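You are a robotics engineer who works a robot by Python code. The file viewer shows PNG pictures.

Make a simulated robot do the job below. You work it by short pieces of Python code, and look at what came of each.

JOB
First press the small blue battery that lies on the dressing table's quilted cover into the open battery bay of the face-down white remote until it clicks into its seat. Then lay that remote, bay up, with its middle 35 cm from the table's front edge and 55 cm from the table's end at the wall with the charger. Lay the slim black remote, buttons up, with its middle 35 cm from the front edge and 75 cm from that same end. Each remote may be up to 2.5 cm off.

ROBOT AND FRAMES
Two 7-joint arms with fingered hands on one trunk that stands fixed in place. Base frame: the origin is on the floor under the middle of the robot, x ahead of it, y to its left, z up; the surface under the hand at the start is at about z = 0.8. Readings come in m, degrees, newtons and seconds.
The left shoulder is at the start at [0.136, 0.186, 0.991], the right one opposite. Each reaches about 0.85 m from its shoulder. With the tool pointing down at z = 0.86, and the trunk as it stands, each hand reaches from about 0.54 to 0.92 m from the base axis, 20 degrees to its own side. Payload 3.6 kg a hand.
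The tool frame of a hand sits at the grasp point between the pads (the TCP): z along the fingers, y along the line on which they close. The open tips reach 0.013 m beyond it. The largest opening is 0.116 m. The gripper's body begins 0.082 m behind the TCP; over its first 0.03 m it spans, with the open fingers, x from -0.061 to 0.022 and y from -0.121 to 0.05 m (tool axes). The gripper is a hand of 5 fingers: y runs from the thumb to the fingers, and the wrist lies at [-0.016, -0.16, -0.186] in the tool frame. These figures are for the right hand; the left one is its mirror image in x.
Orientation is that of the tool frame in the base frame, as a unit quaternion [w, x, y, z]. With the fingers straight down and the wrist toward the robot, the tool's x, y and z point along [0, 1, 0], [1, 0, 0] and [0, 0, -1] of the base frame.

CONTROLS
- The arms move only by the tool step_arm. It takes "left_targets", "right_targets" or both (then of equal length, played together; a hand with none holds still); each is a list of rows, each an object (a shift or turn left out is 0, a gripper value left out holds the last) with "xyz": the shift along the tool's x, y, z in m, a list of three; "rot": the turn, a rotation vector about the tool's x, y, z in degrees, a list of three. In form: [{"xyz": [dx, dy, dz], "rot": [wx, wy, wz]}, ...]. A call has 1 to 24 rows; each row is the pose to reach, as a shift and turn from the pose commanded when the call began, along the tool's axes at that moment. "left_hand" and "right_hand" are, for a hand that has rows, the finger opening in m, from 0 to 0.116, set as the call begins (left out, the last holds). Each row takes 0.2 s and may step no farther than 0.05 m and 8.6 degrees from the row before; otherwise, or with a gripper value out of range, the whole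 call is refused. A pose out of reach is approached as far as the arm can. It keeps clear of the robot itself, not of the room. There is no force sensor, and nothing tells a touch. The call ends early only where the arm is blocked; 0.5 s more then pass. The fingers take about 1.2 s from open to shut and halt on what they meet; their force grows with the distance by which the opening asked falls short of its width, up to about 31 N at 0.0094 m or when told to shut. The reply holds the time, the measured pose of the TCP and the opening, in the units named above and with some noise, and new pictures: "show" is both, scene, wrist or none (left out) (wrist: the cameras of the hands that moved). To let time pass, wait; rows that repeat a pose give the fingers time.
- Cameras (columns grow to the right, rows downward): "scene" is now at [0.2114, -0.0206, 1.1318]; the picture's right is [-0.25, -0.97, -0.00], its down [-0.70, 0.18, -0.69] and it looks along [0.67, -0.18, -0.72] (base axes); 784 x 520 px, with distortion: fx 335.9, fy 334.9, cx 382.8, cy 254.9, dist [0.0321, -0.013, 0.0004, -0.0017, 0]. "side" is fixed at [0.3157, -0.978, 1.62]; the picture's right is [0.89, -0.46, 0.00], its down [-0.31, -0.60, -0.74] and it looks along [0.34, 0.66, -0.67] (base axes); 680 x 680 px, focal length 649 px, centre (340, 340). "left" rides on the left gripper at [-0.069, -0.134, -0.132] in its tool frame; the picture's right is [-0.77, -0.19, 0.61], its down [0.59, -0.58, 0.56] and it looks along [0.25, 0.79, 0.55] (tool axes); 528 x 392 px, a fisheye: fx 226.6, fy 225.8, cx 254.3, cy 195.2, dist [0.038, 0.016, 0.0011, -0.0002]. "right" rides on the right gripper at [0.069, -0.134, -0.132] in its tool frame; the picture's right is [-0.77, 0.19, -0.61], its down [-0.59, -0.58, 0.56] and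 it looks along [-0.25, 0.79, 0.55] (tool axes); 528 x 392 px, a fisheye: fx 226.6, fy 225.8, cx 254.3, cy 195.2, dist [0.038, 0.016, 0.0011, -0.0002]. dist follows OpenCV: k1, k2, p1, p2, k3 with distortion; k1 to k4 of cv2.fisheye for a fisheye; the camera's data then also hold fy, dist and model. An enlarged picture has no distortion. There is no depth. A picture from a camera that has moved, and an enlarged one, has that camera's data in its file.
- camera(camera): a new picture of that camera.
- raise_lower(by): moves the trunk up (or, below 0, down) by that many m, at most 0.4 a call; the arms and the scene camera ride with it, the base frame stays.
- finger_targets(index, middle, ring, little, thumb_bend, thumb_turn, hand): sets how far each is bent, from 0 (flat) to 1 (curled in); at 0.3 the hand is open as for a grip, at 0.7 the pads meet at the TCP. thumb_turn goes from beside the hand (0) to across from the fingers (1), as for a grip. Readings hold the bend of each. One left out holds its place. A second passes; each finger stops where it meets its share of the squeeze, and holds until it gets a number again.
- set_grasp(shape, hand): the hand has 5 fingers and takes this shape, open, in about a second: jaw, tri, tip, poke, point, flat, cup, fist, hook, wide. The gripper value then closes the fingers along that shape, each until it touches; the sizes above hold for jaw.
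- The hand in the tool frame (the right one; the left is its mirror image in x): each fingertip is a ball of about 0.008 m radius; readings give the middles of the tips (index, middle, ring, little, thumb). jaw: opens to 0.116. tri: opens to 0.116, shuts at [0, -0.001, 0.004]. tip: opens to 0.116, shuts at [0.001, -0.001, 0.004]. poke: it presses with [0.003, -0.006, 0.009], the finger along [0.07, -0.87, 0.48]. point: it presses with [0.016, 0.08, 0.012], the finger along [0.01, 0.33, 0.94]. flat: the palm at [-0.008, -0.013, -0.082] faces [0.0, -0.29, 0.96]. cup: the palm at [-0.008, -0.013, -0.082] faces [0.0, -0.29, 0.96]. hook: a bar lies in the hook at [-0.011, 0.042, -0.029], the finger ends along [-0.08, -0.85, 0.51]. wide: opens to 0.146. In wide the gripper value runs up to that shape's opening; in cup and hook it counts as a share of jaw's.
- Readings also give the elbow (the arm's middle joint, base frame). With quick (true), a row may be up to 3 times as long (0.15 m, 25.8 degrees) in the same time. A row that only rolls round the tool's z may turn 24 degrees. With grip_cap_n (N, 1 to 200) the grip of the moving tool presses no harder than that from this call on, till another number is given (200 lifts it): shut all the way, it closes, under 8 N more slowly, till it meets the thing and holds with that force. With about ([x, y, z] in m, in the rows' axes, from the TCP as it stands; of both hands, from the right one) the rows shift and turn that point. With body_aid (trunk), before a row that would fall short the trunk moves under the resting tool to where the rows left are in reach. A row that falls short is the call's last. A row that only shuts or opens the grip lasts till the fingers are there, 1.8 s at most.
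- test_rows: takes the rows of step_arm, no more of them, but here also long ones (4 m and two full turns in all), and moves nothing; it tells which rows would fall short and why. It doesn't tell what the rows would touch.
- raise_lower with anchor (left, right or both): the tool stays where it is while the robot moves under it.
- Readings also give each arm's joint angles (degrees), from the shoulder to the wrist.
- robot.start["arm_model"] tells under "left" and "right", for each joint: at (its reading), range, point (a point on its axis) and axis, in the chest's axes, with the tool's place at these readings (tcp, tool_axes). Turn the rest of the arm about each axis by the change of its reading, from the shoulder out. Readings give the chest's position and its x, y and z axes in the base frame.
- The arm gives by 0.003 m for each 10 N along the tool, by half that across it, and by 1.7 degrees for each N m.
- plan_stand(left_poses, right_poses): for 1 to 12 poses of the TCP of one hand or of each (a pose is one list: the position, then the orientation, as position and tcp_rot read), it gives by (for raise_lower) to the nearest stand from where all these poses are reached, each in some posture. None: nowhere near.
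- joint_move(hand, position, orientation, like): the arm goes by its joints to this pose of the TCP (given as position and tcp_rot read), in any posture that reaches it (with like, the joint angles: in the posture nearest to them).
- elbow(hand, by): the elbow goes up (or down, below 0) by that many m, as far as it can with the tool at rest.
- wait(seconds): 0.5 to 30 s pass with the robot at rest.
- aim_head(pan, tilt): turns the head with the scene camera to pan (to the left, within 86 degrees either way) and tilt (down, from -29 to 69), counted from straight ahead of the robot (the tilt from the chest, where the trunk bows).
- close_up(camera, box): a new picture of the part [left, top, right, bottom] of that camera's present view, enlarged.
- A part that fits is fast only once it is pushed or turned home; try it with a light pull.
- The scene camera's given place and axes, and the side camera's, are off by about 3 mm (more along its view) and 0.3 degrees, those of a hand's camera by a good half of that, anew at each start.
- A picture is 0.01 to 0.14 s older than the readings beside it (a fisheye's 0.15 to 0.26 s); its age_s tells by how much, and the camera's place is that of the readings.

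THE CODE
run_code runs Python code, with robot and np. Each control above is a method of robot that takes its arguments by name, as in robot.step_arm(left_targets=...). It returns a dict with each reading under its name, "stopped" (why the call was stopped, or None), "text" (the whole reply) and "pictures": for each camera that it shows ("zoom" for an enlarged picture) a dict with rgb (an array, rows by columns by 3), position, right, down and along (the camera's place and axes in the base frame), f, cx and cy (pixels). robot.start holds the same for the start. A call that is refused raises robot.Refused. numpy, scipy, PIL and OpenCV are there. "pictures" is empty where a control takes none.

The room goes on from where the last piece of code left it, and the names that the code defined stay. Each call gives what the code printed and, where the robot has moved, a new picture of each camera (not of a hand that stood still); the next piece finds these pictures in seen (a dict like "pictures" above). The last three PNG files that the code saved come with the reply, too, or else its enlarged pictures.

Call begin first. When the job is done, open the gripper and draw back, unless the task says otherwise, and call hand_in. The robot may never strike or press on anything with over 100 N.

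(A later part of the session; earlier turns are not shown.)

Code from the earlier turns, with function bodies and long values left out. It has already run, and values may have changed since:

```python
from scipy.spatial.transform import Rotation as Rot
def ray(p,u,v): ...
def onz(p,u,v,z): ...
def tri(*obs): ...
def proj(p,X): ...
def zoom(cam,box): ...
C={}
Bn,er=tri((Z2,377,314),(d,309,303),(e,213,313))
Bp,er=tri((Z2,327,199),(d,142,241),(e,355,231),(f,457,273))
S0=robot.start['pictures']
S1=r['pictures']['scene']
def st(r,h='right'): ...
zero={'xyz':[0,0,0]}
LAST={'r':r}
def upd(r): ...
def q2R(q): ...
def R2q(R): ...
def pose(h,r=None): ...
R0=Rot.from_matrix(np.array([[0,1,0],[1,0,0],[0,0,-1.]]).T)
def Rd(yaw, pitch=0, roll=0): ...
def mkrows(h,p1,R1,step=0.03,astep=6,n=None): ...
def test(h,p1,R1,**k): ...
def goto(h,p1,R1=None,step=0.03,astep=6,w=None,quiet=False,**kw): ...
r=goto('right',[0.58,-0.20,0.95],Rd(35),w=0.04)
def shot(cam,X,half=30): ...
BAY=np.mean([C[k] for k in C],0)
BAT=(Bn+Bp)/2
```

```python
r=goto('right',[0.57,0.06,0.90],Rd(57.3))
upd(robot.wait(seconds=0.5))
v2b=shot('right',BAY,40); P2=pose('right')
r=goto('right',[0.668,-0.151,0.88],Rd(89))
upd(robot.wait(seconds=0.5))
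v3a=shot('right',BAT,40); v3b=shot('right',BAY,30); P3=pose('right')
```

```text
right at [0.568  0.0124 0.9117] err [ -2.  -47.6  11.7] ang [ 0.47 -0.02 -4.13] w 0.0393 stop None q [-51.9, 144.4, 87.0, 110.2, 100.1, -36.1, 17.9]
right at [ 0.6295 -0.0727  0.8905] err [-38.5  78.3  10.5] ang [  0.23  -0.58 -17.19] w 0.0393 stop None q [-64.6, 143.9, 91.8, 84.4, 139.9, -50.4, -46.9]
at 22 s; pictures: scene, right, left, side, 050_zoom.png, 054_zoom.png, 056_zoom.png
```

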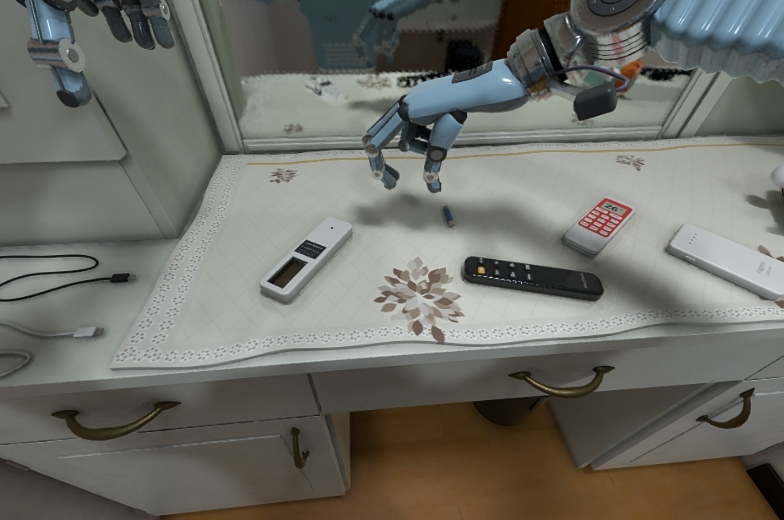

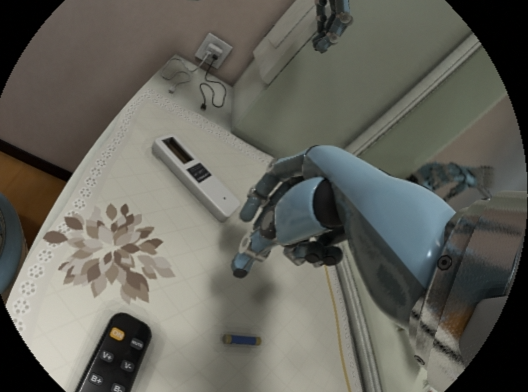

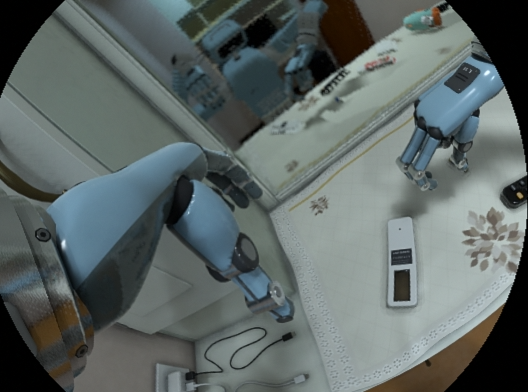

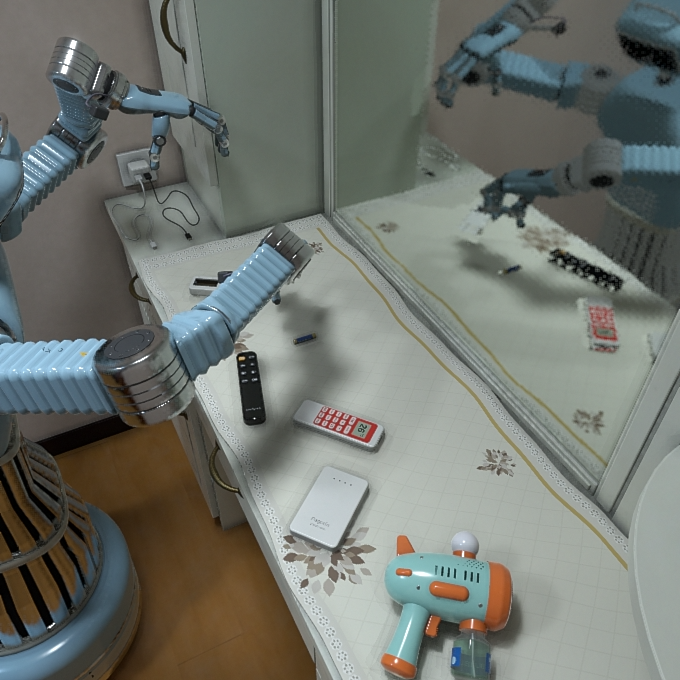

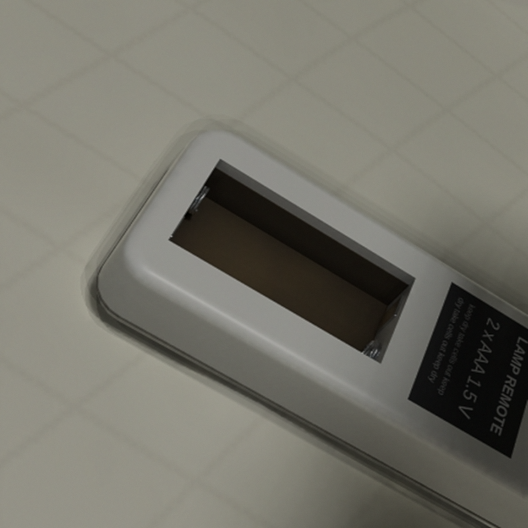

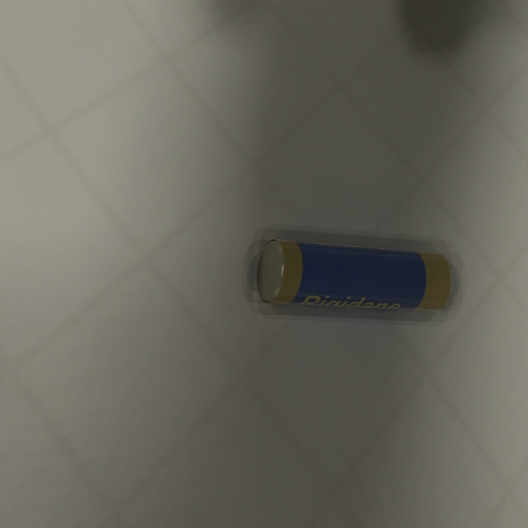

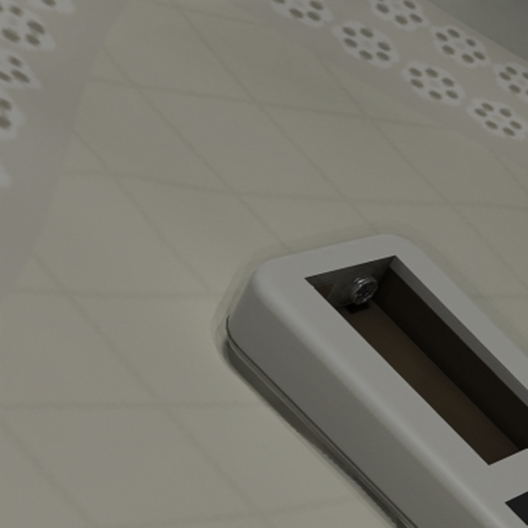

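```python
print(r['text'])
from scipy.optimize import least_squares
AM=robot.start['arm_model']
def fk(h,q,r=None,full=False,chest=None):
    r=r or LAST['r']; m=AM[h]
    Rm=np.eye(3); t=np.zeros(3); pts=[]
    for k in range(7):
        ax=np.array(m['axis'][k]);ax/=np.linalg.norm(ax); p=np.array(m['point'][k])
        pts.append(Rm@p+t)
        Rk=Rot.from_rotvec(ax*np.radians(q[k]-m['at'][k])).as_matrix()
        t=t+Rm@(p-Rk@p); Rm=Rm@Rk
    tcp=Rm@np.array(m['tcp'])+t; A=Rm@np.array(m['tool_axes']).T
    cp,ca=chest if chest else (np.array(r['chest position']),np.array(r['chest axes']).T)
    out=(ca@tcp+cp,Rot.from_matrix(ca@A))
    return out+([ca@p+cp for p in pts],) if full else out
print(fk('right',LAST['r']['right_joint angles'])[0],pose('right')[0])
def iks(h,p,R,n=40,chest=None,seed=0):
    rg=np.array(AM[h]['range']); rs=np.random.RandomState(seed); out=[]
    def f(q):
        a,b=fk(h,q,chest=chest); return np.r_[(a-p)*100,(b.inv()*R).as_rotvec()*10]
    for k in range(n):
        s=least_squares(f,rs.uniform(rg[:,0]*.8,rg[:,1]*.8).clip(rg[:,0]+1,rg[:,1]-1),bounds=(rg[:,0],rg[:,1]),max_nfev=60)
        if s.cost<1e-3:
            mg=np.min(np.minimum(s.x-rg[:,0],rg[:,1]-s.x)); out.append((mg,s.x,fk(h,s.x,full=True,chest=chest)[2][3]))
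    out.sort(key=lambda a:-a[0]); return out
for nm,p,R in [('pick',[0.668,-0.151,0.82],Rd(89)),('bay',[0.558,0.084,0.845],Rd(57.3))]:
    print(nm)
    for mg,q,el in iks('right',np.array(p),R,n=16): print(round(mg,1),np.round(q),el)
```

```text
time: 21.1
left_position: [0.5834, 0.1715, 1.0528]
left_tcp_rot: [0.0, 0.708, 0.706, -0.002]
left_width: 0.1157
left_shape: jaw
left_bend: [0.3, 0.3, 0.3, 0.3, 0.3, 0.98]
left_fingertips: [[-0.009, 0.0659, 0.0053], [0.0096, 0.0661, 0.0051], [0.028, 0.0662, -0.0003], [0.0444, 0.0659, -0.0204], [-0.0002, -0.0667, 0.0043]]
left_joint angles: [96.2, 64.6, -15.7, 117.4, 68.1, -117.5, 55.0]
left_elbow: [0.3745, 0.3825, 1.0363]
right_position: [0.6295, -0.0727, 0.8905]
right_tcp_rot: [-0.005, 0.158, 0.987, 0.002]
right_width: 0.0393
right_shape: tri
right_bend: [0.56, 0.56, 0.95, 0.96, 0.57, 1.0]
right_fingertips: [[0.0096, 0.0284, 0.0049], [-0.0094, 0.0276, 0.0045], [-0.0268, -0.0264, -0.0513], [-0.037, -0.0285, -0.0601], [-0.0001, -0.0278, 0.0046]]
right_joint angles: [-64.6, 143.9, 91.8, 84.4, 139.9, -50.4, -46.9]
right_elbow: [0.3235, -0.3849, 1.0826]
right hand out of reach, approached as far as the arm can: row 4 (row 4: joint 1, 2 at its end (1 is at the shoulder); short by 0.01 m and 2.0 degrees)
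right joints allow a turn about the tool's z of: [20.0, 0.0]
trunk travel left (down, up): [-0.175, 0.587]
chest position: [0.1147, 0.0005, 0.984]
chest axes: [[0.9446, -0.0002, -0.3283], [0.0001, 1.0, -0.0001], [0.3283, 0.0001, 0.9446]]
head pan, tilt: [-5.0, 42.1]
[ 0.6462 -0.0839  0.8948] [ 0.6462 -0.0833  0.8932]
pick
42.0 [ 90.  70. -61.  74. -46.  73. 110.] [ 0.4082 -0.4057  0.9929]
40.4 [ 87.  69. -56.  74. -49.  75. 111.] [ 0.4086 -0.4051  0.9831]
34.6 [ 86.  68. -53.  74. 129. -76. -68.] [ 0.4089 -0.4046  0.9777]
32.0 [ 78.  62. -36.  74. 118. -83. -63.] [ 0.4125 -0.3956  0.9402]
31.3 [ 78.  62. -34.  74. -63.  84. 118.] [ 0.413  -0.3942  0.9367]
28.2 [ 91.  71. -64.  74. 136. -72. -71.] [ 0.408  -0.4058  0.9983]
25.1 [ 74.  56. -23.  74. 108. -90. -60.] [ 0.4173 -0.3811  0.9108]
21.4 [ 72.  53. -17.  73. -77.  94. 121.] [ 0.4203 -0.3714  0.897 ]
3.0 [  71.   36.    8.   73.   80. -112.  -58.] [ 0.4376 -0.309   0.8504]
2.9 [  71.   36.    8.   73.   80. -112.  -58.] [ 0.4377 -0.3084  0.8502]
1.1 [  71.   34.   10.   73.   77. -114.  -59.] [ 0.4396 -0.3012  0.8476]
0.7 [127.   8. 126.  74. 104. 114.  43.] [ 0.4823 -0.1085  1.0607]
0.3 [ 127.    8.  125.   74.  -75. -115. -137.] [ 0.4825 -0.1079  1.059 ]
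0.0 [ 137.   61. -147.   74. -164.  -63. -109.] [ 0.4241 -0.333   1.1359]
bay
20.0 [ 74.  35. -29. 124.  58. -86.  23.] [ 0.4486 -0.283   0.8511]
19.9 [ 76.  37. -31. 124.  59. -84.  25.] [ 0.4507 -0.2921  0.8625]
19.4 [ 84.  48. -43. 125.  63. -72.  32.] [ 0.4564 -0.325   0.9197]
18.6 [ 108.   61.  -73.  125. -113.   48. -136.] [ 0.4495 -0.3465  1.0414]
18.5 [121.  62. -89. 126.  66. -38.  51.] [ 0.4404 -0.3387  1.0929]
18.1 [  77.   39.  -33.  124. -120.   82. -154.] [ 0.4523 -0.2991  0.8724]
12.1 [ 155.   51. -132.  125. -152.   12.  -76.] [ 0.3973 -0.2609  1.2196]
1.4 [  64.    2.   -7.  123.   36. -114.   -2.] [ 0.4005 -0.139   0.7662]
1.1 [ 162.   45. -140.  124.  163.   11.  -26.] [ 0.3818 -0.2265  1.2438]
0.1 [  64.   -0.   -6.  123.   34. -115.   -4.] [ 0.3967 -0.1295  0.7647]
at 22 s; pictures: none, as the robot has not moved
```

```python
r=goto('right',[0.58,-0.20,0.98],Rd(40))
r=goto('right',[0.53,-0.27,0.99],Rd(30))
print(r['text'])
p,R=pose('right')
for mg,q,el in iks('right',p,R,n=16): print(round(mg,1),np.round(q),el)
for pp,yy in [([0.50,0.30,0.95],20),([0.52,0.28,0.95],0),([0.50,0.22,1.0],-20)]:
    print(pp,yy,test('left',pp,Rd(yy),n=8))
```

```text
right at [ 0.5799 -0.1915  0.9716] err [-0.1  8.5 -8.4] ang [-1.37 -0.5   2.71] w 0.0393 stop None q [-38.7, 118.6, 77.7, 105.8, 121.2, -51.8, -7.3]
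right at [ 0.5035 -0.2704  1.0021] err [-26.5  -0.4  12.1] ang [ 1.55  1.09 -0.57] w 0.0393 stop None q [-29.8, 95.4, 85.4, 121.7, 111.0, -66.2, 7.8]
time: 26.2
left_position: [0.5684, 0.1703, 1.0623]
left_tcp_rot: [0.008, 0.708, 0.706, 0.005]
left_width: 0.1157
left_shape: jaw
left_bend: [0.3, 0.3, 0.3, 0.3, 0.3, 0.98]
left_fingertips: [[-0.009, 0.0659, 0.0053], [0.0096, 0.0661, 0.0051], [0.028, 0.0662, -0.0003], [0.0444, 0.0659, -0.0204], [-0.0002, -0.0667, 0.0043]]
left_joint angles: [98.5, 68.7, -15.1, 122.8, 74.0, -117.8, 60.3]
left_elbow: [0.3555, 0.3981, 1.0538]
right_position: [0.5035, -0.2704, 1.0021]
right_tcp_rot: [0.015, 0.504, 0.863, 0.007]
right_width: 0.0393
right_shape: tri
right_bend: [0.56, 0.56, 0.95, 0.96, 0.57, 1.0]
right_fingertips: [[0.0096, 0.0284, 0.0049], [-0.0094, 0.0276, 0.0045], [-0.0268, -0.0264, -0.0513], [-0.037, -0.0285, -0.0601], [-0.0001, -0.0278, 0.0046]]
right_joint angles: [-29.8, 95.4, 85.4, 121.7, 111.0, -66.2, 7.8]
right_elbow: [0.1061, -0.5005, 1.0462]
right joints allow a turn about the tool's z of: [100.0, -80.0]
trunk travel left (down, up): [-0.175, 0.587]
chest position: [0.1309, 0.0004, 0.9858]
chest axes: [[0.9398, 0.0, -0.3417], [0.0001, 1.0, 0.0002], [0.3417, -0.0002, 0.9398]]
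head pan, tilt: [-5.0, 42.1]
22.7 [-17.  95.  75. 121. 110. -70.   9.] [ 0.1595 -0.5001  1.035 ]
20.9 [ 34.  83.  42. 123. 100. -92.  15.] [ 0.2389 -0.4939  0.9597]
15.9 [ 43.  77.  38. 124.  97. -99.  16.] [ 0.2681 -0.4833  0.94  ]
6.3 [157.   8. 100. 127.  88. 109.  56.] [ 0.3808 -0.0754  1.2169]
2.0 [ 153.    7.   97.  127.  -90. -113. -124.] [ 0.3949 -0.0751  1.2013]
1.3 [ 66. 146. -38. 125. -25.  38. 152.] [ 0.0797 -0.4047  1.1914]
0.6 [ 152.    7.   96.  127.  -90. -114. -124.] [ 0.399  -0.0753  1.1964]
0.3 [ 65. 147. -38. 125. -22.  37. 150.] [ 0.0792 -0.4003  1.1956]
0.3 [ 151.    7.   96.  127.  -90. -115. -124.] [ 0.4001 -0.0754  1.1952]
0.2 [ 170.  128. -111.  127.  -74.   73. -172.] [ 0.1642 -0.4934  1.0232]
0.1 [ 169.  128. -111.  127.  -73.   72. -172.] [ 0.1636 -0.4934  1.0239]
0.1 [ 151.    7.   96.  127.  -89. -115. -124.] [ 0.4008 -0.0755  1.1943]
[0.5, 0.3, 0.95] 20 every row is in reach
left fingertips at the last pose, as now bent (base frame): [[0.567, 0.316, 0.939], [0.561, 0.334, 0.939], [0.555, 0.351, 0.944], [0.549, 0.366, 0.964], [0.439, 0.279, 0.942]]
[0.52, 0.28, 0.95] 0 every row is in reach
left fingertips at the last pose, as now bent (base frame): [[0.588, 0.273, 0.938], [0.588, 0.292, 0.938], [0.588, 0.31, 0.943], [0.589, 0.326, 0.963], [0.455, 0.281, 0.942]]
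[0.5, 0.22, 1.0] -20 every row is in reach
left fingertips at the last pose, as now bent (base frame): [[0.562, 0.191, 0.988], [0.569, 0.209, 0.988], [0.575, 0.225, 0.993], [0.581, 0.24, 1.013], [0.44, 0.244, 0.992]]
at 26 s; pictures: scene, right, left, side
```

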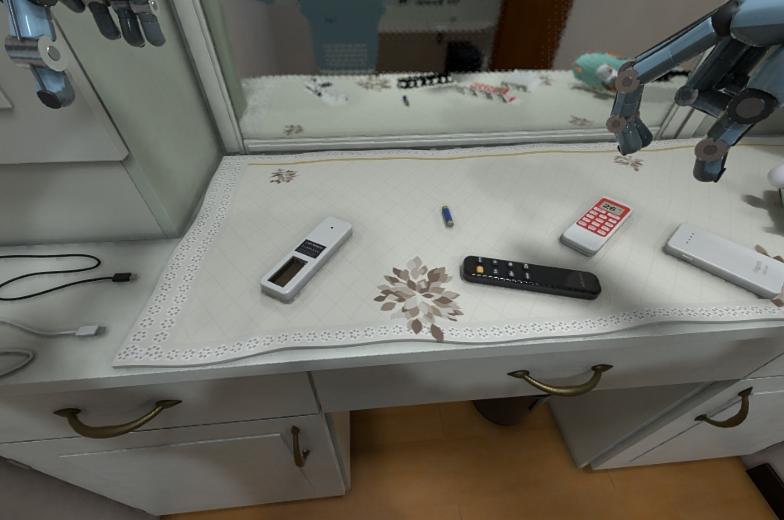

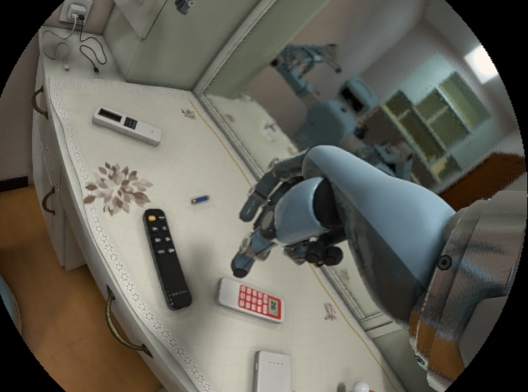

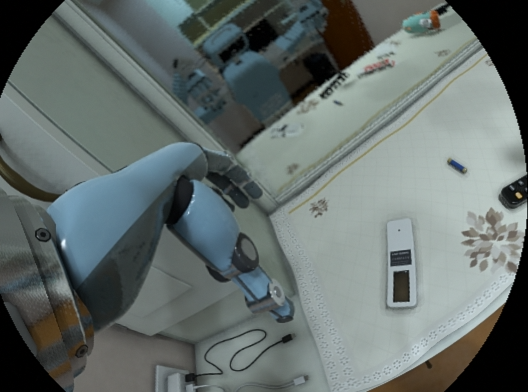

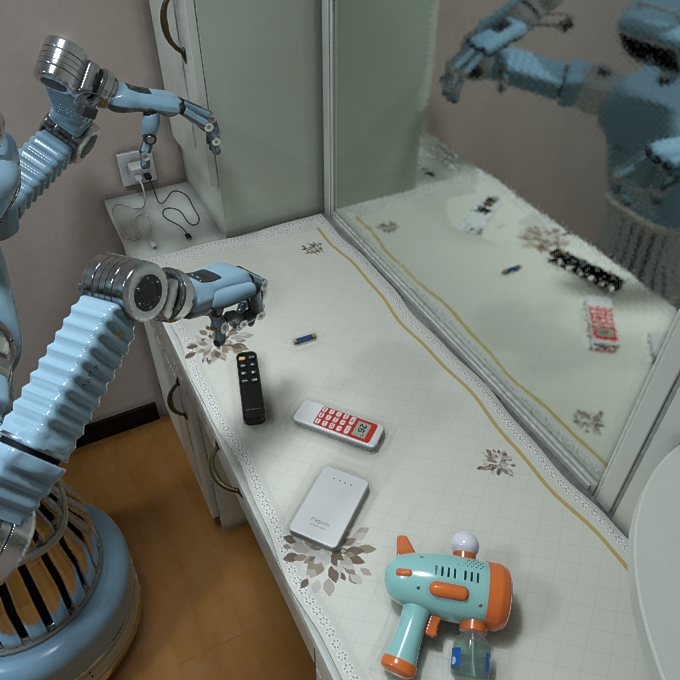

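```python
upd(robot.wait(seconds=1)); print(pose('right')[0],LAST['r']['chest position'])
pt=np.array([0.58,-0.17,0.98]); Rt=Rd(55)
sol=iks('right',pt,Rt,n=24)
for mg,q,el in sol: print(round(mg,1),np.round(q),el)
```

```text
[ 0.5144 -0.2703  0.9967] [0.1146, -0.0006, 0.9867]
36.0 [119.  98. -80. 108. 128. -55. -21.] [ 0.2625 -0.4615  1.1042]
23.5 [-37. 123.  73.  99. 137. -52. -28.] [ 0.2489 -0.445   1.1229]
16.2 [ -4. 131.  31. 100. -23.  45. 138.] [ 0.2336 -0.4199  1.1715]
14.2 [ -1. 133.  26. 100. -19.  44. 135.] [ 0.2313 -0.4133  1.1803]
13.8 [124.  98. -85. 108. -51.  54. 158.] [ 0.2607 -0.4605  1.1089]
11.5 [  70.   55.    9.  106.   89. -104.   -4.] [ 0.3824 -0.393   0.9157]
11.4 [ -8. 129.  37. 100. 153. -46. -38.] [ 0.2363 -0.4263  1.1618]
3.1 [150.   1. 116. 108.  99. 112.  61.] [ 0.3832 -0.0465  1.1765]
1.4 [ 149.    0.  115.  108.  -80. -114. -119.] [ 0.3869 -0.0447  1.1699]
1.4 [149.   0. 115. 108. 100. 114.  61.] [ 0.387  -0.0447  1.1696]
0.9 [  73.   46.   16.  106.   81. -114.   -5.] [ 0.4061 -0.354   0.8965]
0.5 [ 148.    0.  114.  108.  -79. -114. -119.] [ 0.3888 -0.0438  1.1663]
0.5 [  73.   45.   16.  106.   81. -115.   -5.] [ 0.407  -0.3523  0.8959]
0.3 [  1. 134.  24. 100. 164. -44. -47.] [ 0.2301 -0.4094  1.1852]
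0.1 [  1. 134.  24. 101. 164. -44. -47.] [ 0.23   -0.409   1.1857]
at 27 s; pictures: scene, right, left, side
```

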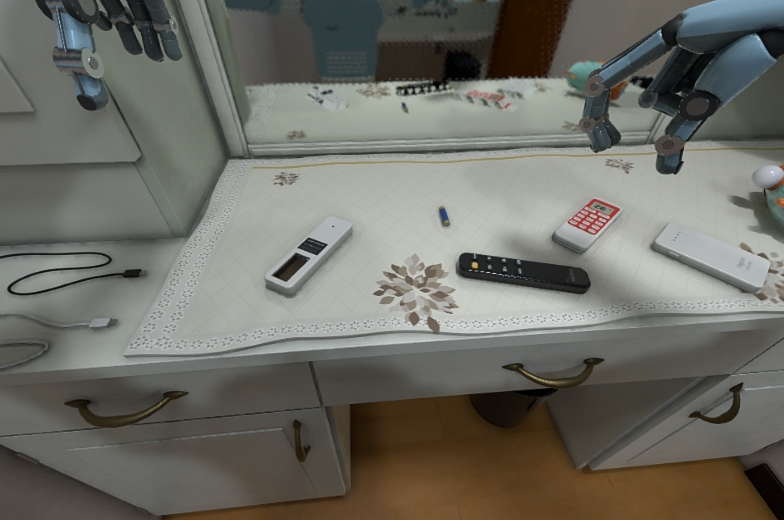

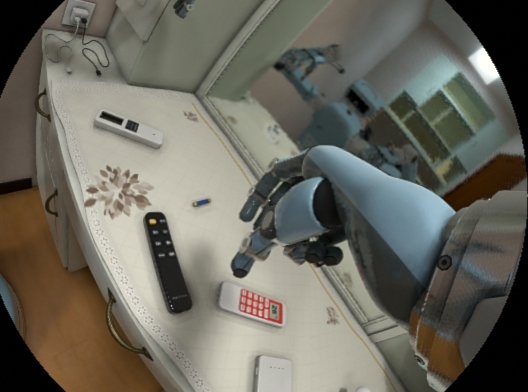

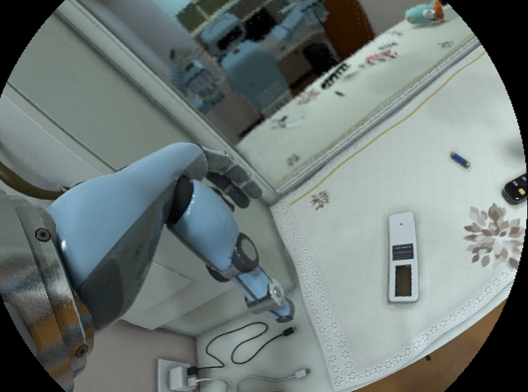

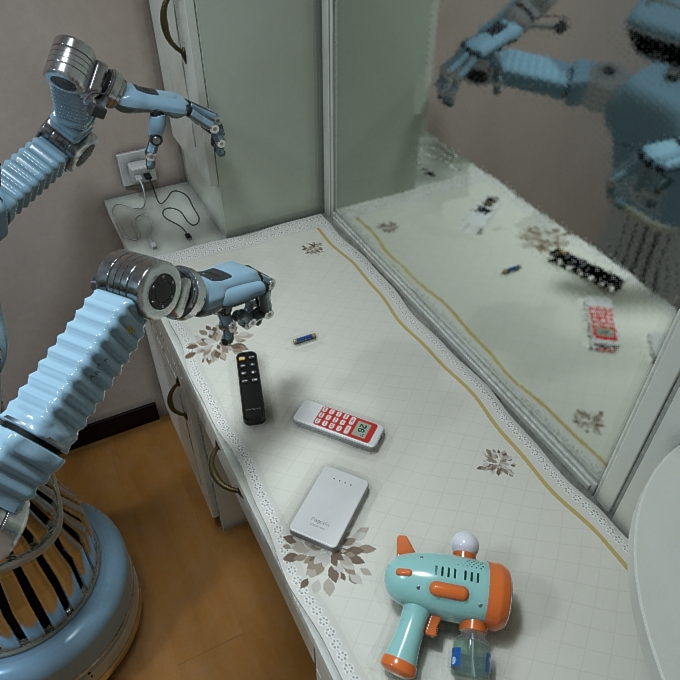

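```python
for k in range(3):
    upd(robot.wait(seconds=1)); print(pose('right')[0],pose('left')[0],LAST['r']['chest position'])
try:
    r=upd(robot.joint_move(hand='right',position=[0.58,-0.17,0.98],orientation=R2q(Rd(55)),like=[102,84,-58,107,118,-68,-14]))
    print(r['text'])
except robot.Refused as ex: print('refused',ex)
```

```text
[ 0.5082 -0.269   0.9986] [0.5708 0.1714 1.0562] [0.0908, -0.0005, 0.9847]
[ 0.5093 -0.27    0.9984] [0.5737 0.1707 1.0541] [0.0909, -0.0004, 0.9851]
[ 0.5092 -0.2701  0.9984] [0.5736 0.1707 1.0542] [0.0909, -0.0005, 0.9851]
time: 35.3
left_position: [0.5733, 0.1708, 1.0545]
left_tcp_rot: [0.0, 0.707, 0.708, -0.002]
left_width: 0.1157
left_shape: jaw
left_bend: [0.3, 0.3, 0.3, 0.3, 0.3, 0.98]
left_fingertips: [[-0.009, 0.0659, 0.0053], [0.0096, 0.0661, 0.0051], [0.028, 0.0662, -0.0003], [0.0444, 0.0659, -0.0204], [-0.0002, -0.0667, 0.0043]]
left_joint angles: [95.0, 63.9, -17.5, 114.6, 66.3, -115.3, 53.1]
left_elbow: [0.374, 0.3837, 1.0341]
right_position: [0.5794, -0.1704, 0.9791]
right_tcp_rot: [-0.001, 0.302, 0.953, -0.002]
right_width: 0.0393
right_shape: tri
right_bend: [0.56, 0.56, 0.95, 0.96, 0.57, 1.0]
right_fingertips: [[0.0096, 0.0284, 0.0049], [-0.0094, 0.0276, 0.0045], [-0.0268, -0.0264, -0.0513], [-0.037, -0.0285, -0.0601], [-0.0001, -0.0278, 0.0046]]
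right_joint angles: [93.4, 90.5, -48.4, 102.2, 119.9, -62.9, -16.7]
right_elbow: [0.2744, -0.4582, 1.0633]
trunk travel left (down, up): [-0.175, 0.587]
chest position: [0.0911, -0.0012, 0.9848]
chest axes: [[0.9527, 0.0001, -0.3038], [0.0, 1.0, 0.0001], [0.3038, -0.0001, 0.9527]]
head pan, tilt: [-5.0, 42.1]
at 35 s; pictures: scene, right, left, side
```

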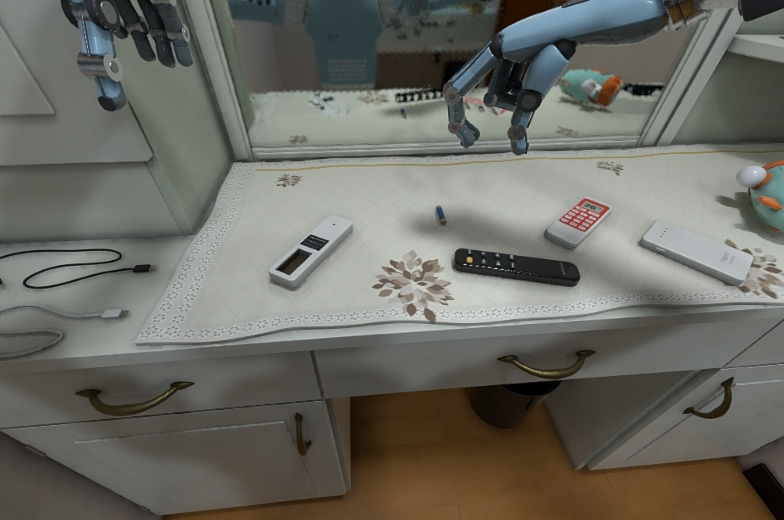

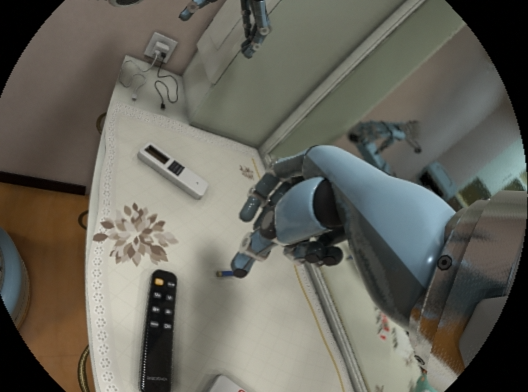

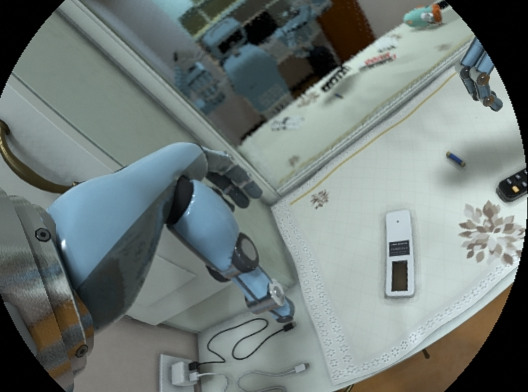

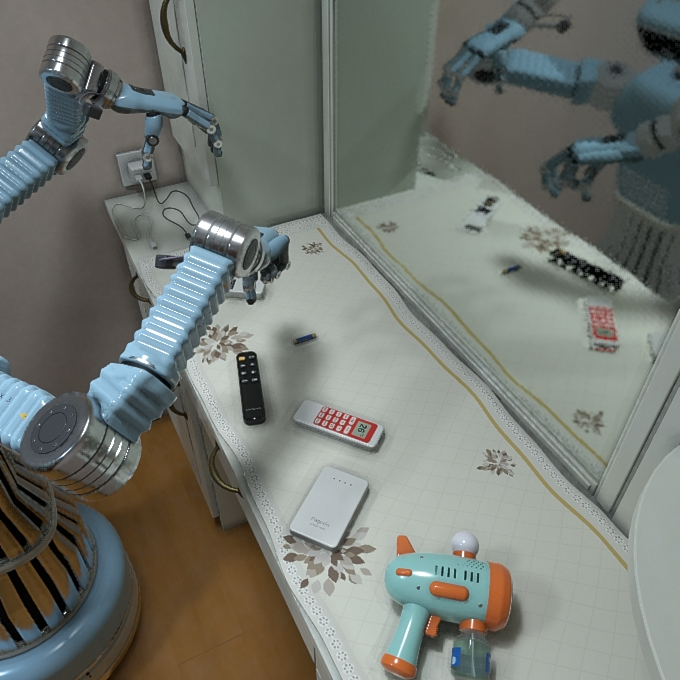

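```python
CMD={'right':(np.array([0.58,-0.17,0.98]),Rd(55)),'left':pose('left')}
def rows_from(h,p1,R1,step,astep):
    p0,Rr=CMD[h]
    dp=Rr.inv().apply(np.array(p1)-p0); rv=(Rr.inv()*R1).as_rotvec(degrees=True)
    n=int(max(1,np.ceil(np.linalg.norm(dp)/step-1e-6),np.ceil(np.linalg.norm(rv)/astep-1e-6)))
    return [{'xyz':[float(v) for v in dp*k/n],'rot':[float(v) for v in rv*k/n]} for k in range(1,n+1)]
def mv(h,p1,R1=None,step=0.025,astep=5,w=None,check=True,hold=0,quiet=False,**kw):
    R1=CMD[h][1] if R1 is None else R1; p1=np.array(p1,float)
    for it in range(6):
        rows=rows_from(h,p1,R1,step,astep); more=len(rows)>24; rows=rows[:24]
        if not more: rows=(rows+[rows[-1]]*hold)[:24]
        if check:
            t=robot.test_rows(**{h+'_targets':rows})['text']
            if not t.startswith('every row is in reach'): print('NOT MOVED:',t); raise RuntimeError('reach')
        a_={h+'_targets':rows}
        if w is not None: a_[h+'_hand']=w
        r=upd(robot.step_arm(**a_,**kw))
        p0,Rr=CMD[h]; CMD[h]=(p0+Rr.apply(rows[-1]['xyz']),Rr*Rot.from_rotvec(rows[-1]['rot'],degrees=True))
        if r['stopped'] or 'out of reach' in r['text']:
            print('SHORT/STOP',r['text']); raise RuntimeError('short')
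        if not more: break
    if not quiet: rep(h)
    return r
def rep(h):
    r=LAST['r']; p,Rr=pose(h)
    print(h,'at',p,'err',np.round((p-CMD[h][0])*1000,1),'ang',np.round((CMD[h][1].inv()*Rr).as_rotvec(degrees=True),2),'w',r[h+'_width'],'q',r[h+'_joint angles'],'chest',r['chest position'])
def settle(h='right',s=0.6):
    upd(robot.wait(seconds=s)); rep(h)
r=mv('right',[0.565,0.075,0.885],Rd(57.3)); settle()
v4b=shot('right',BAY,40); P4=pose('right')
print(LAST['r']['right_elbow'])
```

```text
right at [0.5591 0.0767 0.8894] err [-5.9  1.7  4.4] ang [-0.14 -0.08 -0.43] w 0.0393 q [111.3, 63.4, -58.0, 139.1, 71.8, -62.6, 52.6] chest [0.2191, 0.0005, 0.9807]
right at [0.537  0.0776 0.8889] err [-28.    2.6   3.9] ang [ 0.06  0.22 -1.12] w 0.0393 q [109.2, 62.9, -59.4, 136.3, 72.7, -60.0, 49.1] chest [0.1853, 0.0001, 0.9828]
[0.3902, -0.3542, 1.0703]
at 40 s; pictures: scene, right, left, side, 075_zoom.png
```

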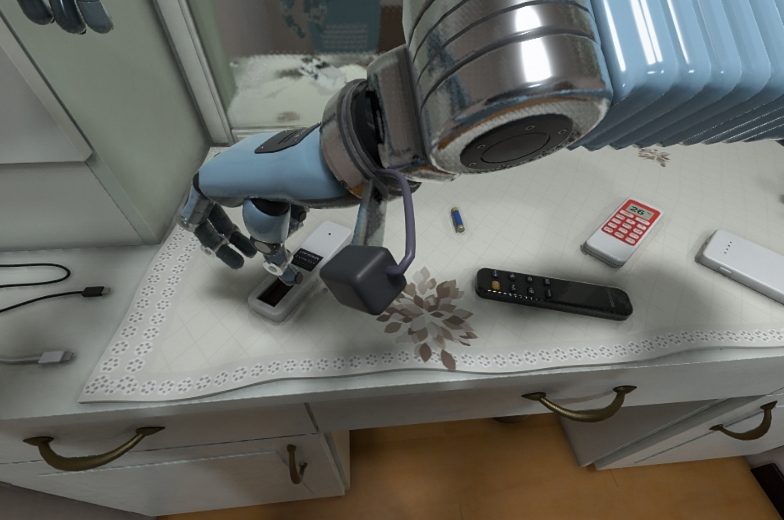

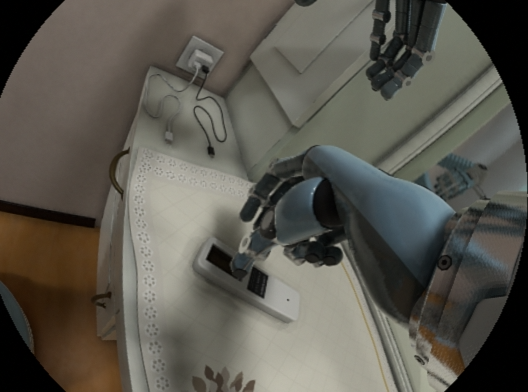

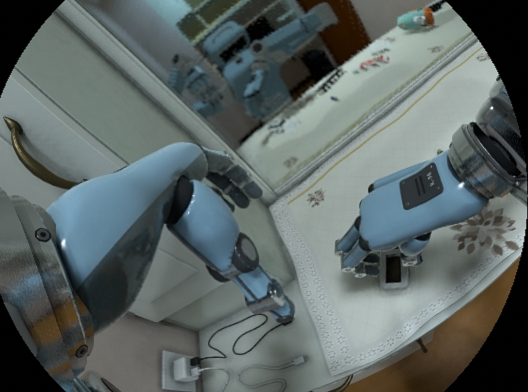

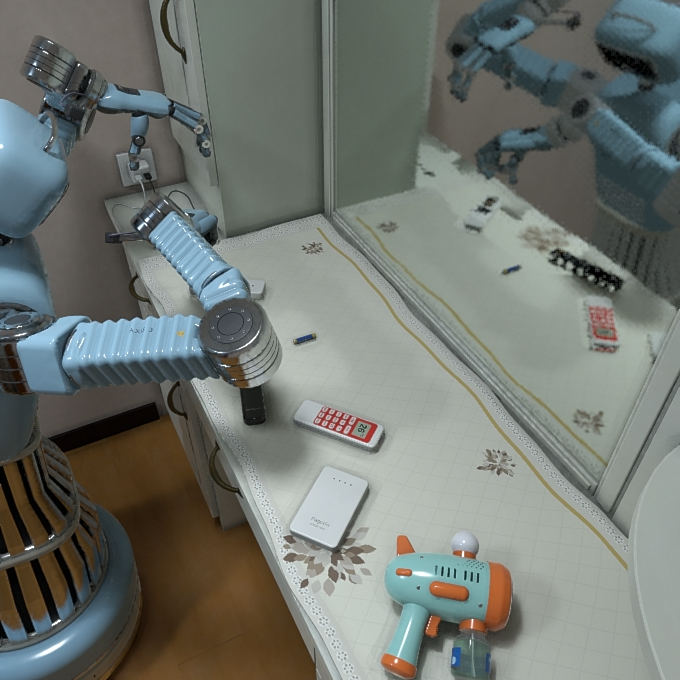

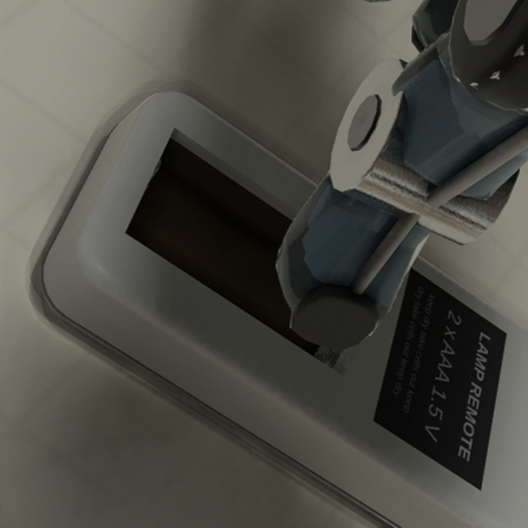

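```python
print(LAST['r']['text'])
for k in range(8):
    settle('right',0.7); print('   left',pose('left')[0])
```

```text
time: 40.5
left_position: [0.5502, 0.168, 1.0607]
left_tcp_rot: [0.005, 0.714, 0.701, 0.002]
left_width: 0.1157
left_shape: jaw
left_bend: [0.3, 0.3, 0.3, 0.3, 0.3, 0.98]
left_fingertips: [[-0.009, 0.0659, 0.0053], [0.0096, 0.0661, 0.0051], [0.028, 0.0662, -0.0003], [0.0444, 0.0659, -0.0204], [-0.0002, -0.0667, 0.0043]]
left_joint angles: [108.9, 79.4, -16.8, 131.7, 91.1, -116.2, 71.5]
left_elbow: [0.3132, 0.4209, 1.0989]
right_position: [0.537, 0.0776, 0.8889]
right_tcp_rot: [-0.002, 0.272, 0.962, 0.0]
right_width: 0.0393
right_shape: tri
right_bend: [0.56, 0.56, 0.95, 0.96, 0.57, 1.0]
right_fingertips: [[0.0096, 0.0284, 0.0049], [-0.0094, 0.0276, 0.0045], [-0.0268, -0.0264, -0.0513], [-0.037, -0.0285, -0.0601], [-0.0001, -0.0278, 0.0046]]
right_joint angles: [109.2, 62.9, -59.4, 136.3, 72.7, -60.0, 49.1]
right_elbow: [0.3902, -0.3542, 1.0703]
trunk travel left (down, up): [-0.175, 0.587]
chest position: [0.1853, 0.0001, 0.9828]
chest axes: [[0.9183, -0.0001, -0.3958], [0.0, 1.0, -0.0002], [0.3958, 0.0002, 0.9183]]
head pan, tilt: [-5.0, 42.1]
right at [0.529  0.0805 0.8851] err [-36.    5.5   0.1] ang [ 0.81  1.55 -1.49] w 0.0393 q [107.3, 61.8, -60.9, 127.9, 77.8, -56.8, 40.6] chest [0.1395, 0.0006, 0.9754]
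   left [0.5543 0.1656 1.0587]
right at [0.5606 0.0745 0.8872] err [-4.4 -0.5  2.2] ang [ 0.03  0.11 -0.29] w 0.0393 q [105.1, 60.2, -63.7, 117.1, 79.7, -53.1, 30.5] chest [0.1088, -0.0008, 0.978]
   left [0.5712 0.172  1.0555]
right at [0.5705 0.0747 0.883 ] err [ 5.5 -0.3 -2. ] ang [ 0.13  0.44 -0.18] w 0.0393 q [106.0, 60.8, -63.1, 118.4, 79.3, -53.7, 31.7] chest [0.1256, 0.0002, 0.9753]
   left [0.583  0.1727 1.0529]
right at [0.5964 0.069  0.8841] err [31.4 -6.  -0.9] ang [-0.45 -0.71  1.02] w 0.0393 q [107.8, 63.1, -61.9, 123.7, 75.8, -55.7, 36.9] chest [0.167, 0.0002, 0.9753]
   left [0.5939 0.1713 1.0522]
right at [0.5933 0.0717 0.8815] err [28.3 -3.3 -3.5] ang [0.32 0.27 0.4 ] w 0.0393 q [110.8, 64.2, -59.2, 132.5, 74.4, -59.9, 45.4] chest [0.2162, 0.0006, 0.973]
   left [0.6009 0.1789 1.0481]
right at [0.5525 0.0772 0.889 ] err [-12.5   2.2   4. ] ang [ 0.08 -0.14 -0.65] w 0.0393 q [113.1, 63.5, -57.3, 138.9, 74.0, -63.2, 52.3] chest [0.2152, -0.0004, 0.9723]
   left [0.5623 0.172  1.0605]
right at [0.5267 0.0795 0.886 ] err [-38.3   4.5   1. ] ang [ 1.07  1.6  -1.38] w 0.0393 q [110.4, 62.8, -59.0, 133.5, 77.3, -59.9, 46.6] chest [0.1694, -0.0012, 0.9699]
   left [0.5465 0.163  1.0586]
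right at [0.5377 0.0789 0.8855] err [-27.3   3.9   0.5] ang [ 0.56  0.67 -1.38] w 0.0393 q [107.0, 61.2, -61.9, 123.5, 79.0, -55.6, 36.0] chest [0.1241, 0.0004, 0.9709]
   left [0.5628 0.1708 1.0606]
at 46 s; pictures: scene, right, left, side
```

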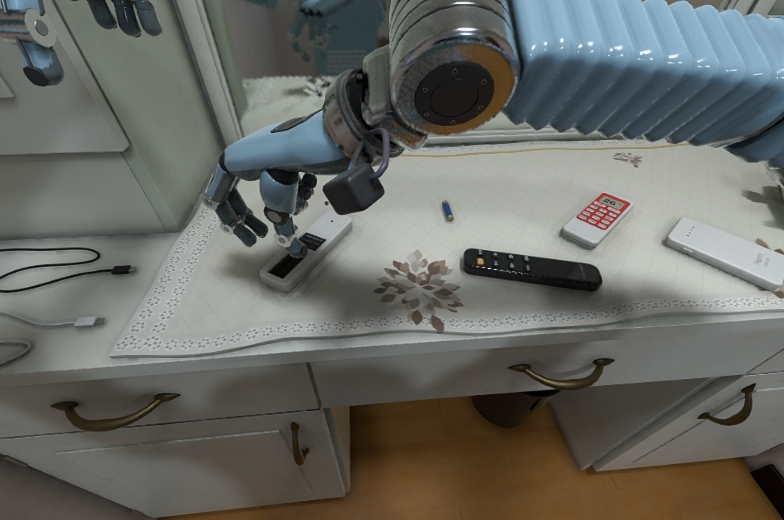

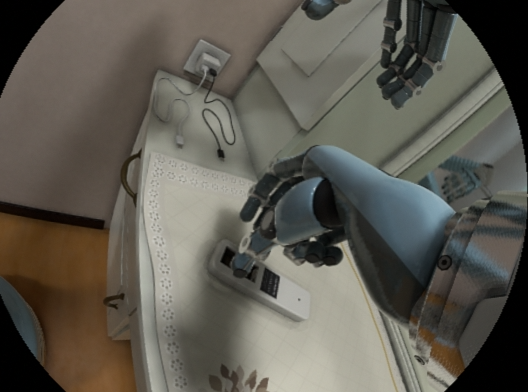

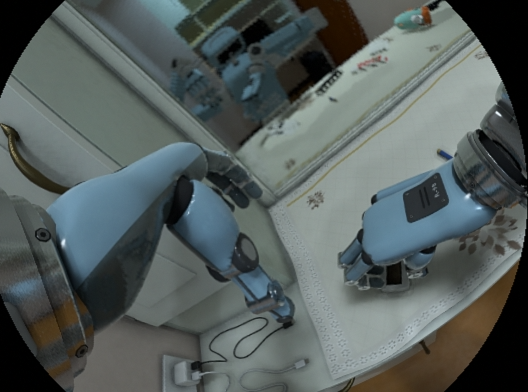

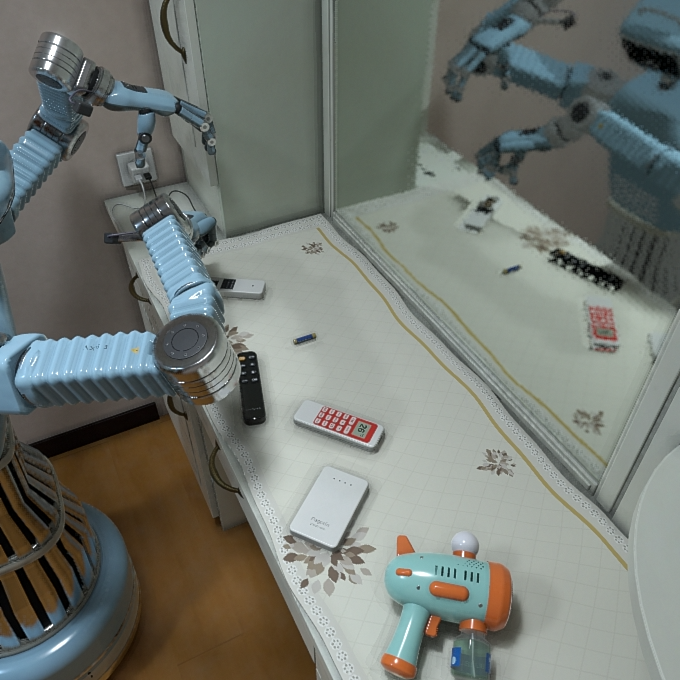

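```python
r=mv('right',[0.58,-0.12,0.95],Rd(55),step=0.02)
def watch(n=6,s=0.7,h='right'):
    for k in range(n):
        r=upd(robot.wait(seconds=s)); p,Rr=pose(h)
        print(r['time'],'err',np.round((p-CMD[h][0])*1000,1),'chest',r['chest position'],'pitch',round(np.degrees(np.arcsin(r['chest axes'][2][0])),1),'qL',r['left_joint angles'],'qR',r['right_joint angles'])
watch(8)
```

```text
right at [ 0.5851 -0.1196  0.9489] err [ 5.1  0.4 -1.1] ang [ 0.32  0.26 -0.09] w 0.0393 q [97.2, 92.1, -49.6, 115.4, 114.0, -56.9, -3.9] chest [0.1349, 0.0001, 0.9743]
51.0 err [-4.6  0.1  4.5] chest [0.1375, 0.0001, 0.9758] pitch 20.9 qL [101.2, 69.4, -16.5, 121.4, 74.7, -117.7, 59.9] qR [96.8, 94.4, -48.5, 118.0, 114.9, -55.8, -3.1]
51.7 err [-11.8   0.7   8.4] chest [0.1029, -0.001, 0.9763] pitch 18.8 qL [99.0, 67.0, -17.9, 116.7, 70.9, -116.3, 55.8] qR [96.5, 89.7, -50.4, 112.2, 113.7, -57.3, -5.3]
52.4 err [ 4.  -0.6 -0.3] chest [0.1109, 0.0008, 0.9733] pitch 19.5 qL [99.5, 66.1, -18.6, 114.9, 69.4, -115.9, 54.5] qR [97.1, 88.2, -50.7, 110.1, 113.5, -58.3, -6.0]
53.1 err [1.2 1.1 0.3] chest [0.1313, -0.0007, 0.9738] pitch 20.7 qL [100.4, 67.4, -16.3, 119.0, 72.0, -117.8, 57.4] qR [97.2, 92.1, -49.3, 115.3, 114.1, -57.1, -3.6]
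53.8 err [-8.3 -0.3  4.3] chest [0.1232, -0.0004, 0.9743] pitch 20.2 qL [100.7, 67.3, -16.5, 118.7, 72.1, -117.8, 57.4] qR [97.3, 91.9, -49.3, 115.0, 114.3, -57.4, -3.9]
54.5 err [-7.3  0.4  7.1] chest [0.0983, -0.0005, 0.9713] pitch 18.7 qL [99.6, 66.1, -18.7, 114.7, 69.5, -116.1, 54.5] qR [97.1, 88.2, -50.6, 109.8, 113.7, -58.5, -6.2]
55.2 err [ 2.1 -0.2  2.4] chest [0.1087, -0.0008, 0.9722] pitch 19.4 qL [99.4, 66.2, -18.6, 114.9, 69.4, -115.8, 54.5] qR [97.1, 88.1, -50.7, 110.0, 113.5, -58.4, -6.0]
55.9 err [-0.1  1.4  2.2] chest [0.1199, 0.0012, 0.9727] pitch 20.1 qL [100.0, 67.0, -17.1, 117.5, 71.1, -117.5, 56.4] qR [97.2, 90.6, -49.8, 113.4, 113.9, -57.6, -4.5]
at 56 s; pictures: scene, right, left, side
```

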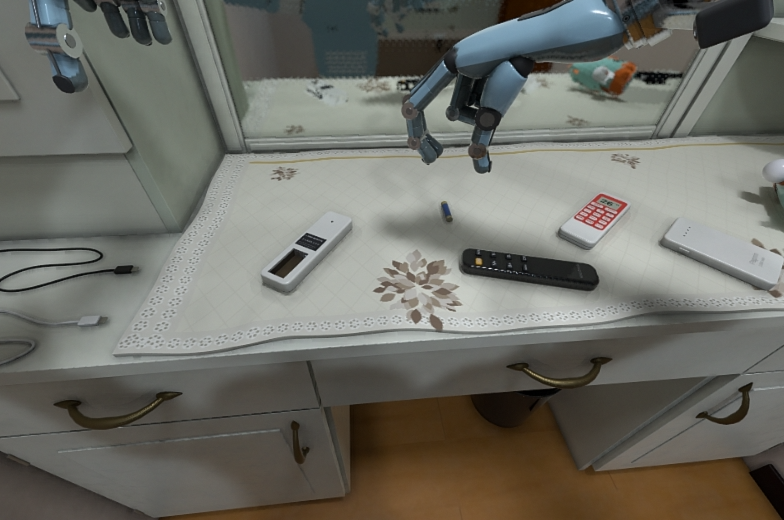

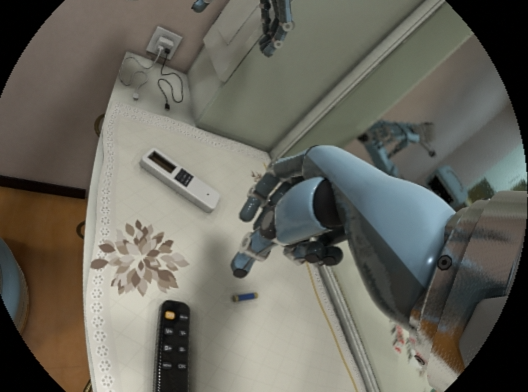

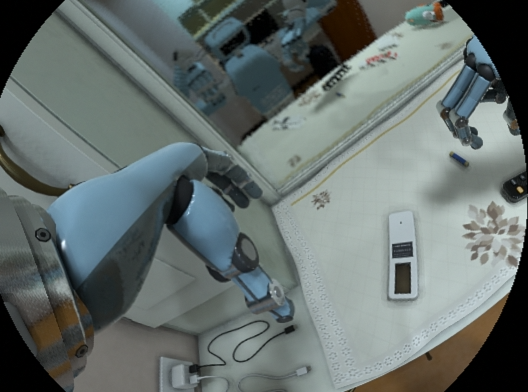

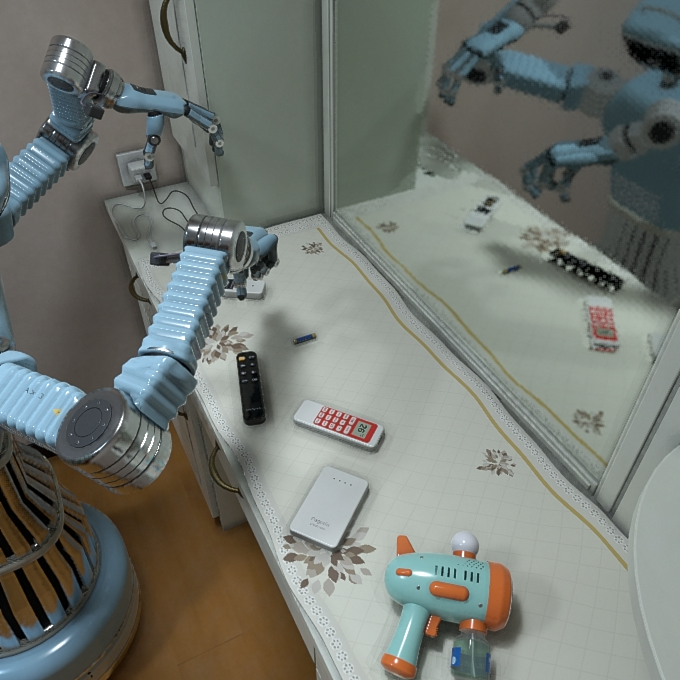

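```python
import os,glob
fs=sorted(glob.glob('*.png')); print(os.getcwd(),len(fs)); print([f for f in fs if 'side' in f])
watch(8,1.0)
```

```text
/workdir/runs/start0 0
[]
56.9 err [-6.8  1.3  5.8] chest [0.1086, 0.0009, 0.973] pitch 19.3 qL [99.8, 66.6, -17.8, 116.1, 70.3, -117.0, 55.3] qR [97.2, 89.4, -50.2, 111.6, 113.8, -58.1, -5.2]
57.9 err [-0.8  1.1  2.7] chest [0.0987, 0.0004, 0.9727] pitch 18.9 qL [99.1, 65.9, -19.2, 113.9, 68.7, -115.2, 53.8] qR [96.9, 87.2, -51.1, 108.8, 113.3, -58.5, -6.5]
58.9 err [-2.   0.3  2.9] chest [0.1135, -0.0003, 0.9734] pitch 19.7 qL [99.8, 66.7, -17.7, 116.5, 70.4, -116.9, 55.6] qR [97.2, 89.6, -50.2, 112.0, 113.7, -57.9, -5.1]
59.9 err [-3.8  0.1  3.8] chest [0.1069, -0.0, 0.973] pitch 19.2 qL [99.7, 66.4, -18.2, 115.5, 70.0, -116.4, 55.0] qR [97.1, 88.8, -50.4, 111.0, 113.7, -58.2, -5.6]
60.9 err [-3.7  0.3  3.5] chest [0.0967, 0.0, 0.9717] pitch 18.6 qL [99.0, 65.8, -19.3, 113.7, 68.5, -115.0, 53.6] qR [96.9, 87.0, -51.2, 108.5, 113.3, -58.6, -6.7]
61.9 err [-0.8  1.4  3.3] chest [0.1062, -0.001, 0.9739] pitch 19.2 qL [99.4, 66.2, -18.6, 114.9, 69.4, -115.8, 54.5] qR [97.1, 88.2, -50.7, 110.0, 113.5, -58.4, -6.0]
62.9 err [-2.4  1.6  3.1] chest [0.1096, -0.0007, 0.9716] pitch 19.4 qL [99.7, 66.5, -18.0, 115.8, 70.1, -116.5, 55.1] qR [97.1, 89.1, -50.3, 111.3, 113.7, -58.1, -5.4]
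63.9 err [-2.6  0.8  4.6] chest [0.101, 0.0003, 0.9718] pitch 19.0 qL [99.5, 66.1, -18.7, 114.7, 69.4, -115.8, 54.3] qR [97.1, 88.0, -50.7, 109.8, 113.5, -58.4, -6.1]
at 64 s; pictures: scene, right, left, side
```

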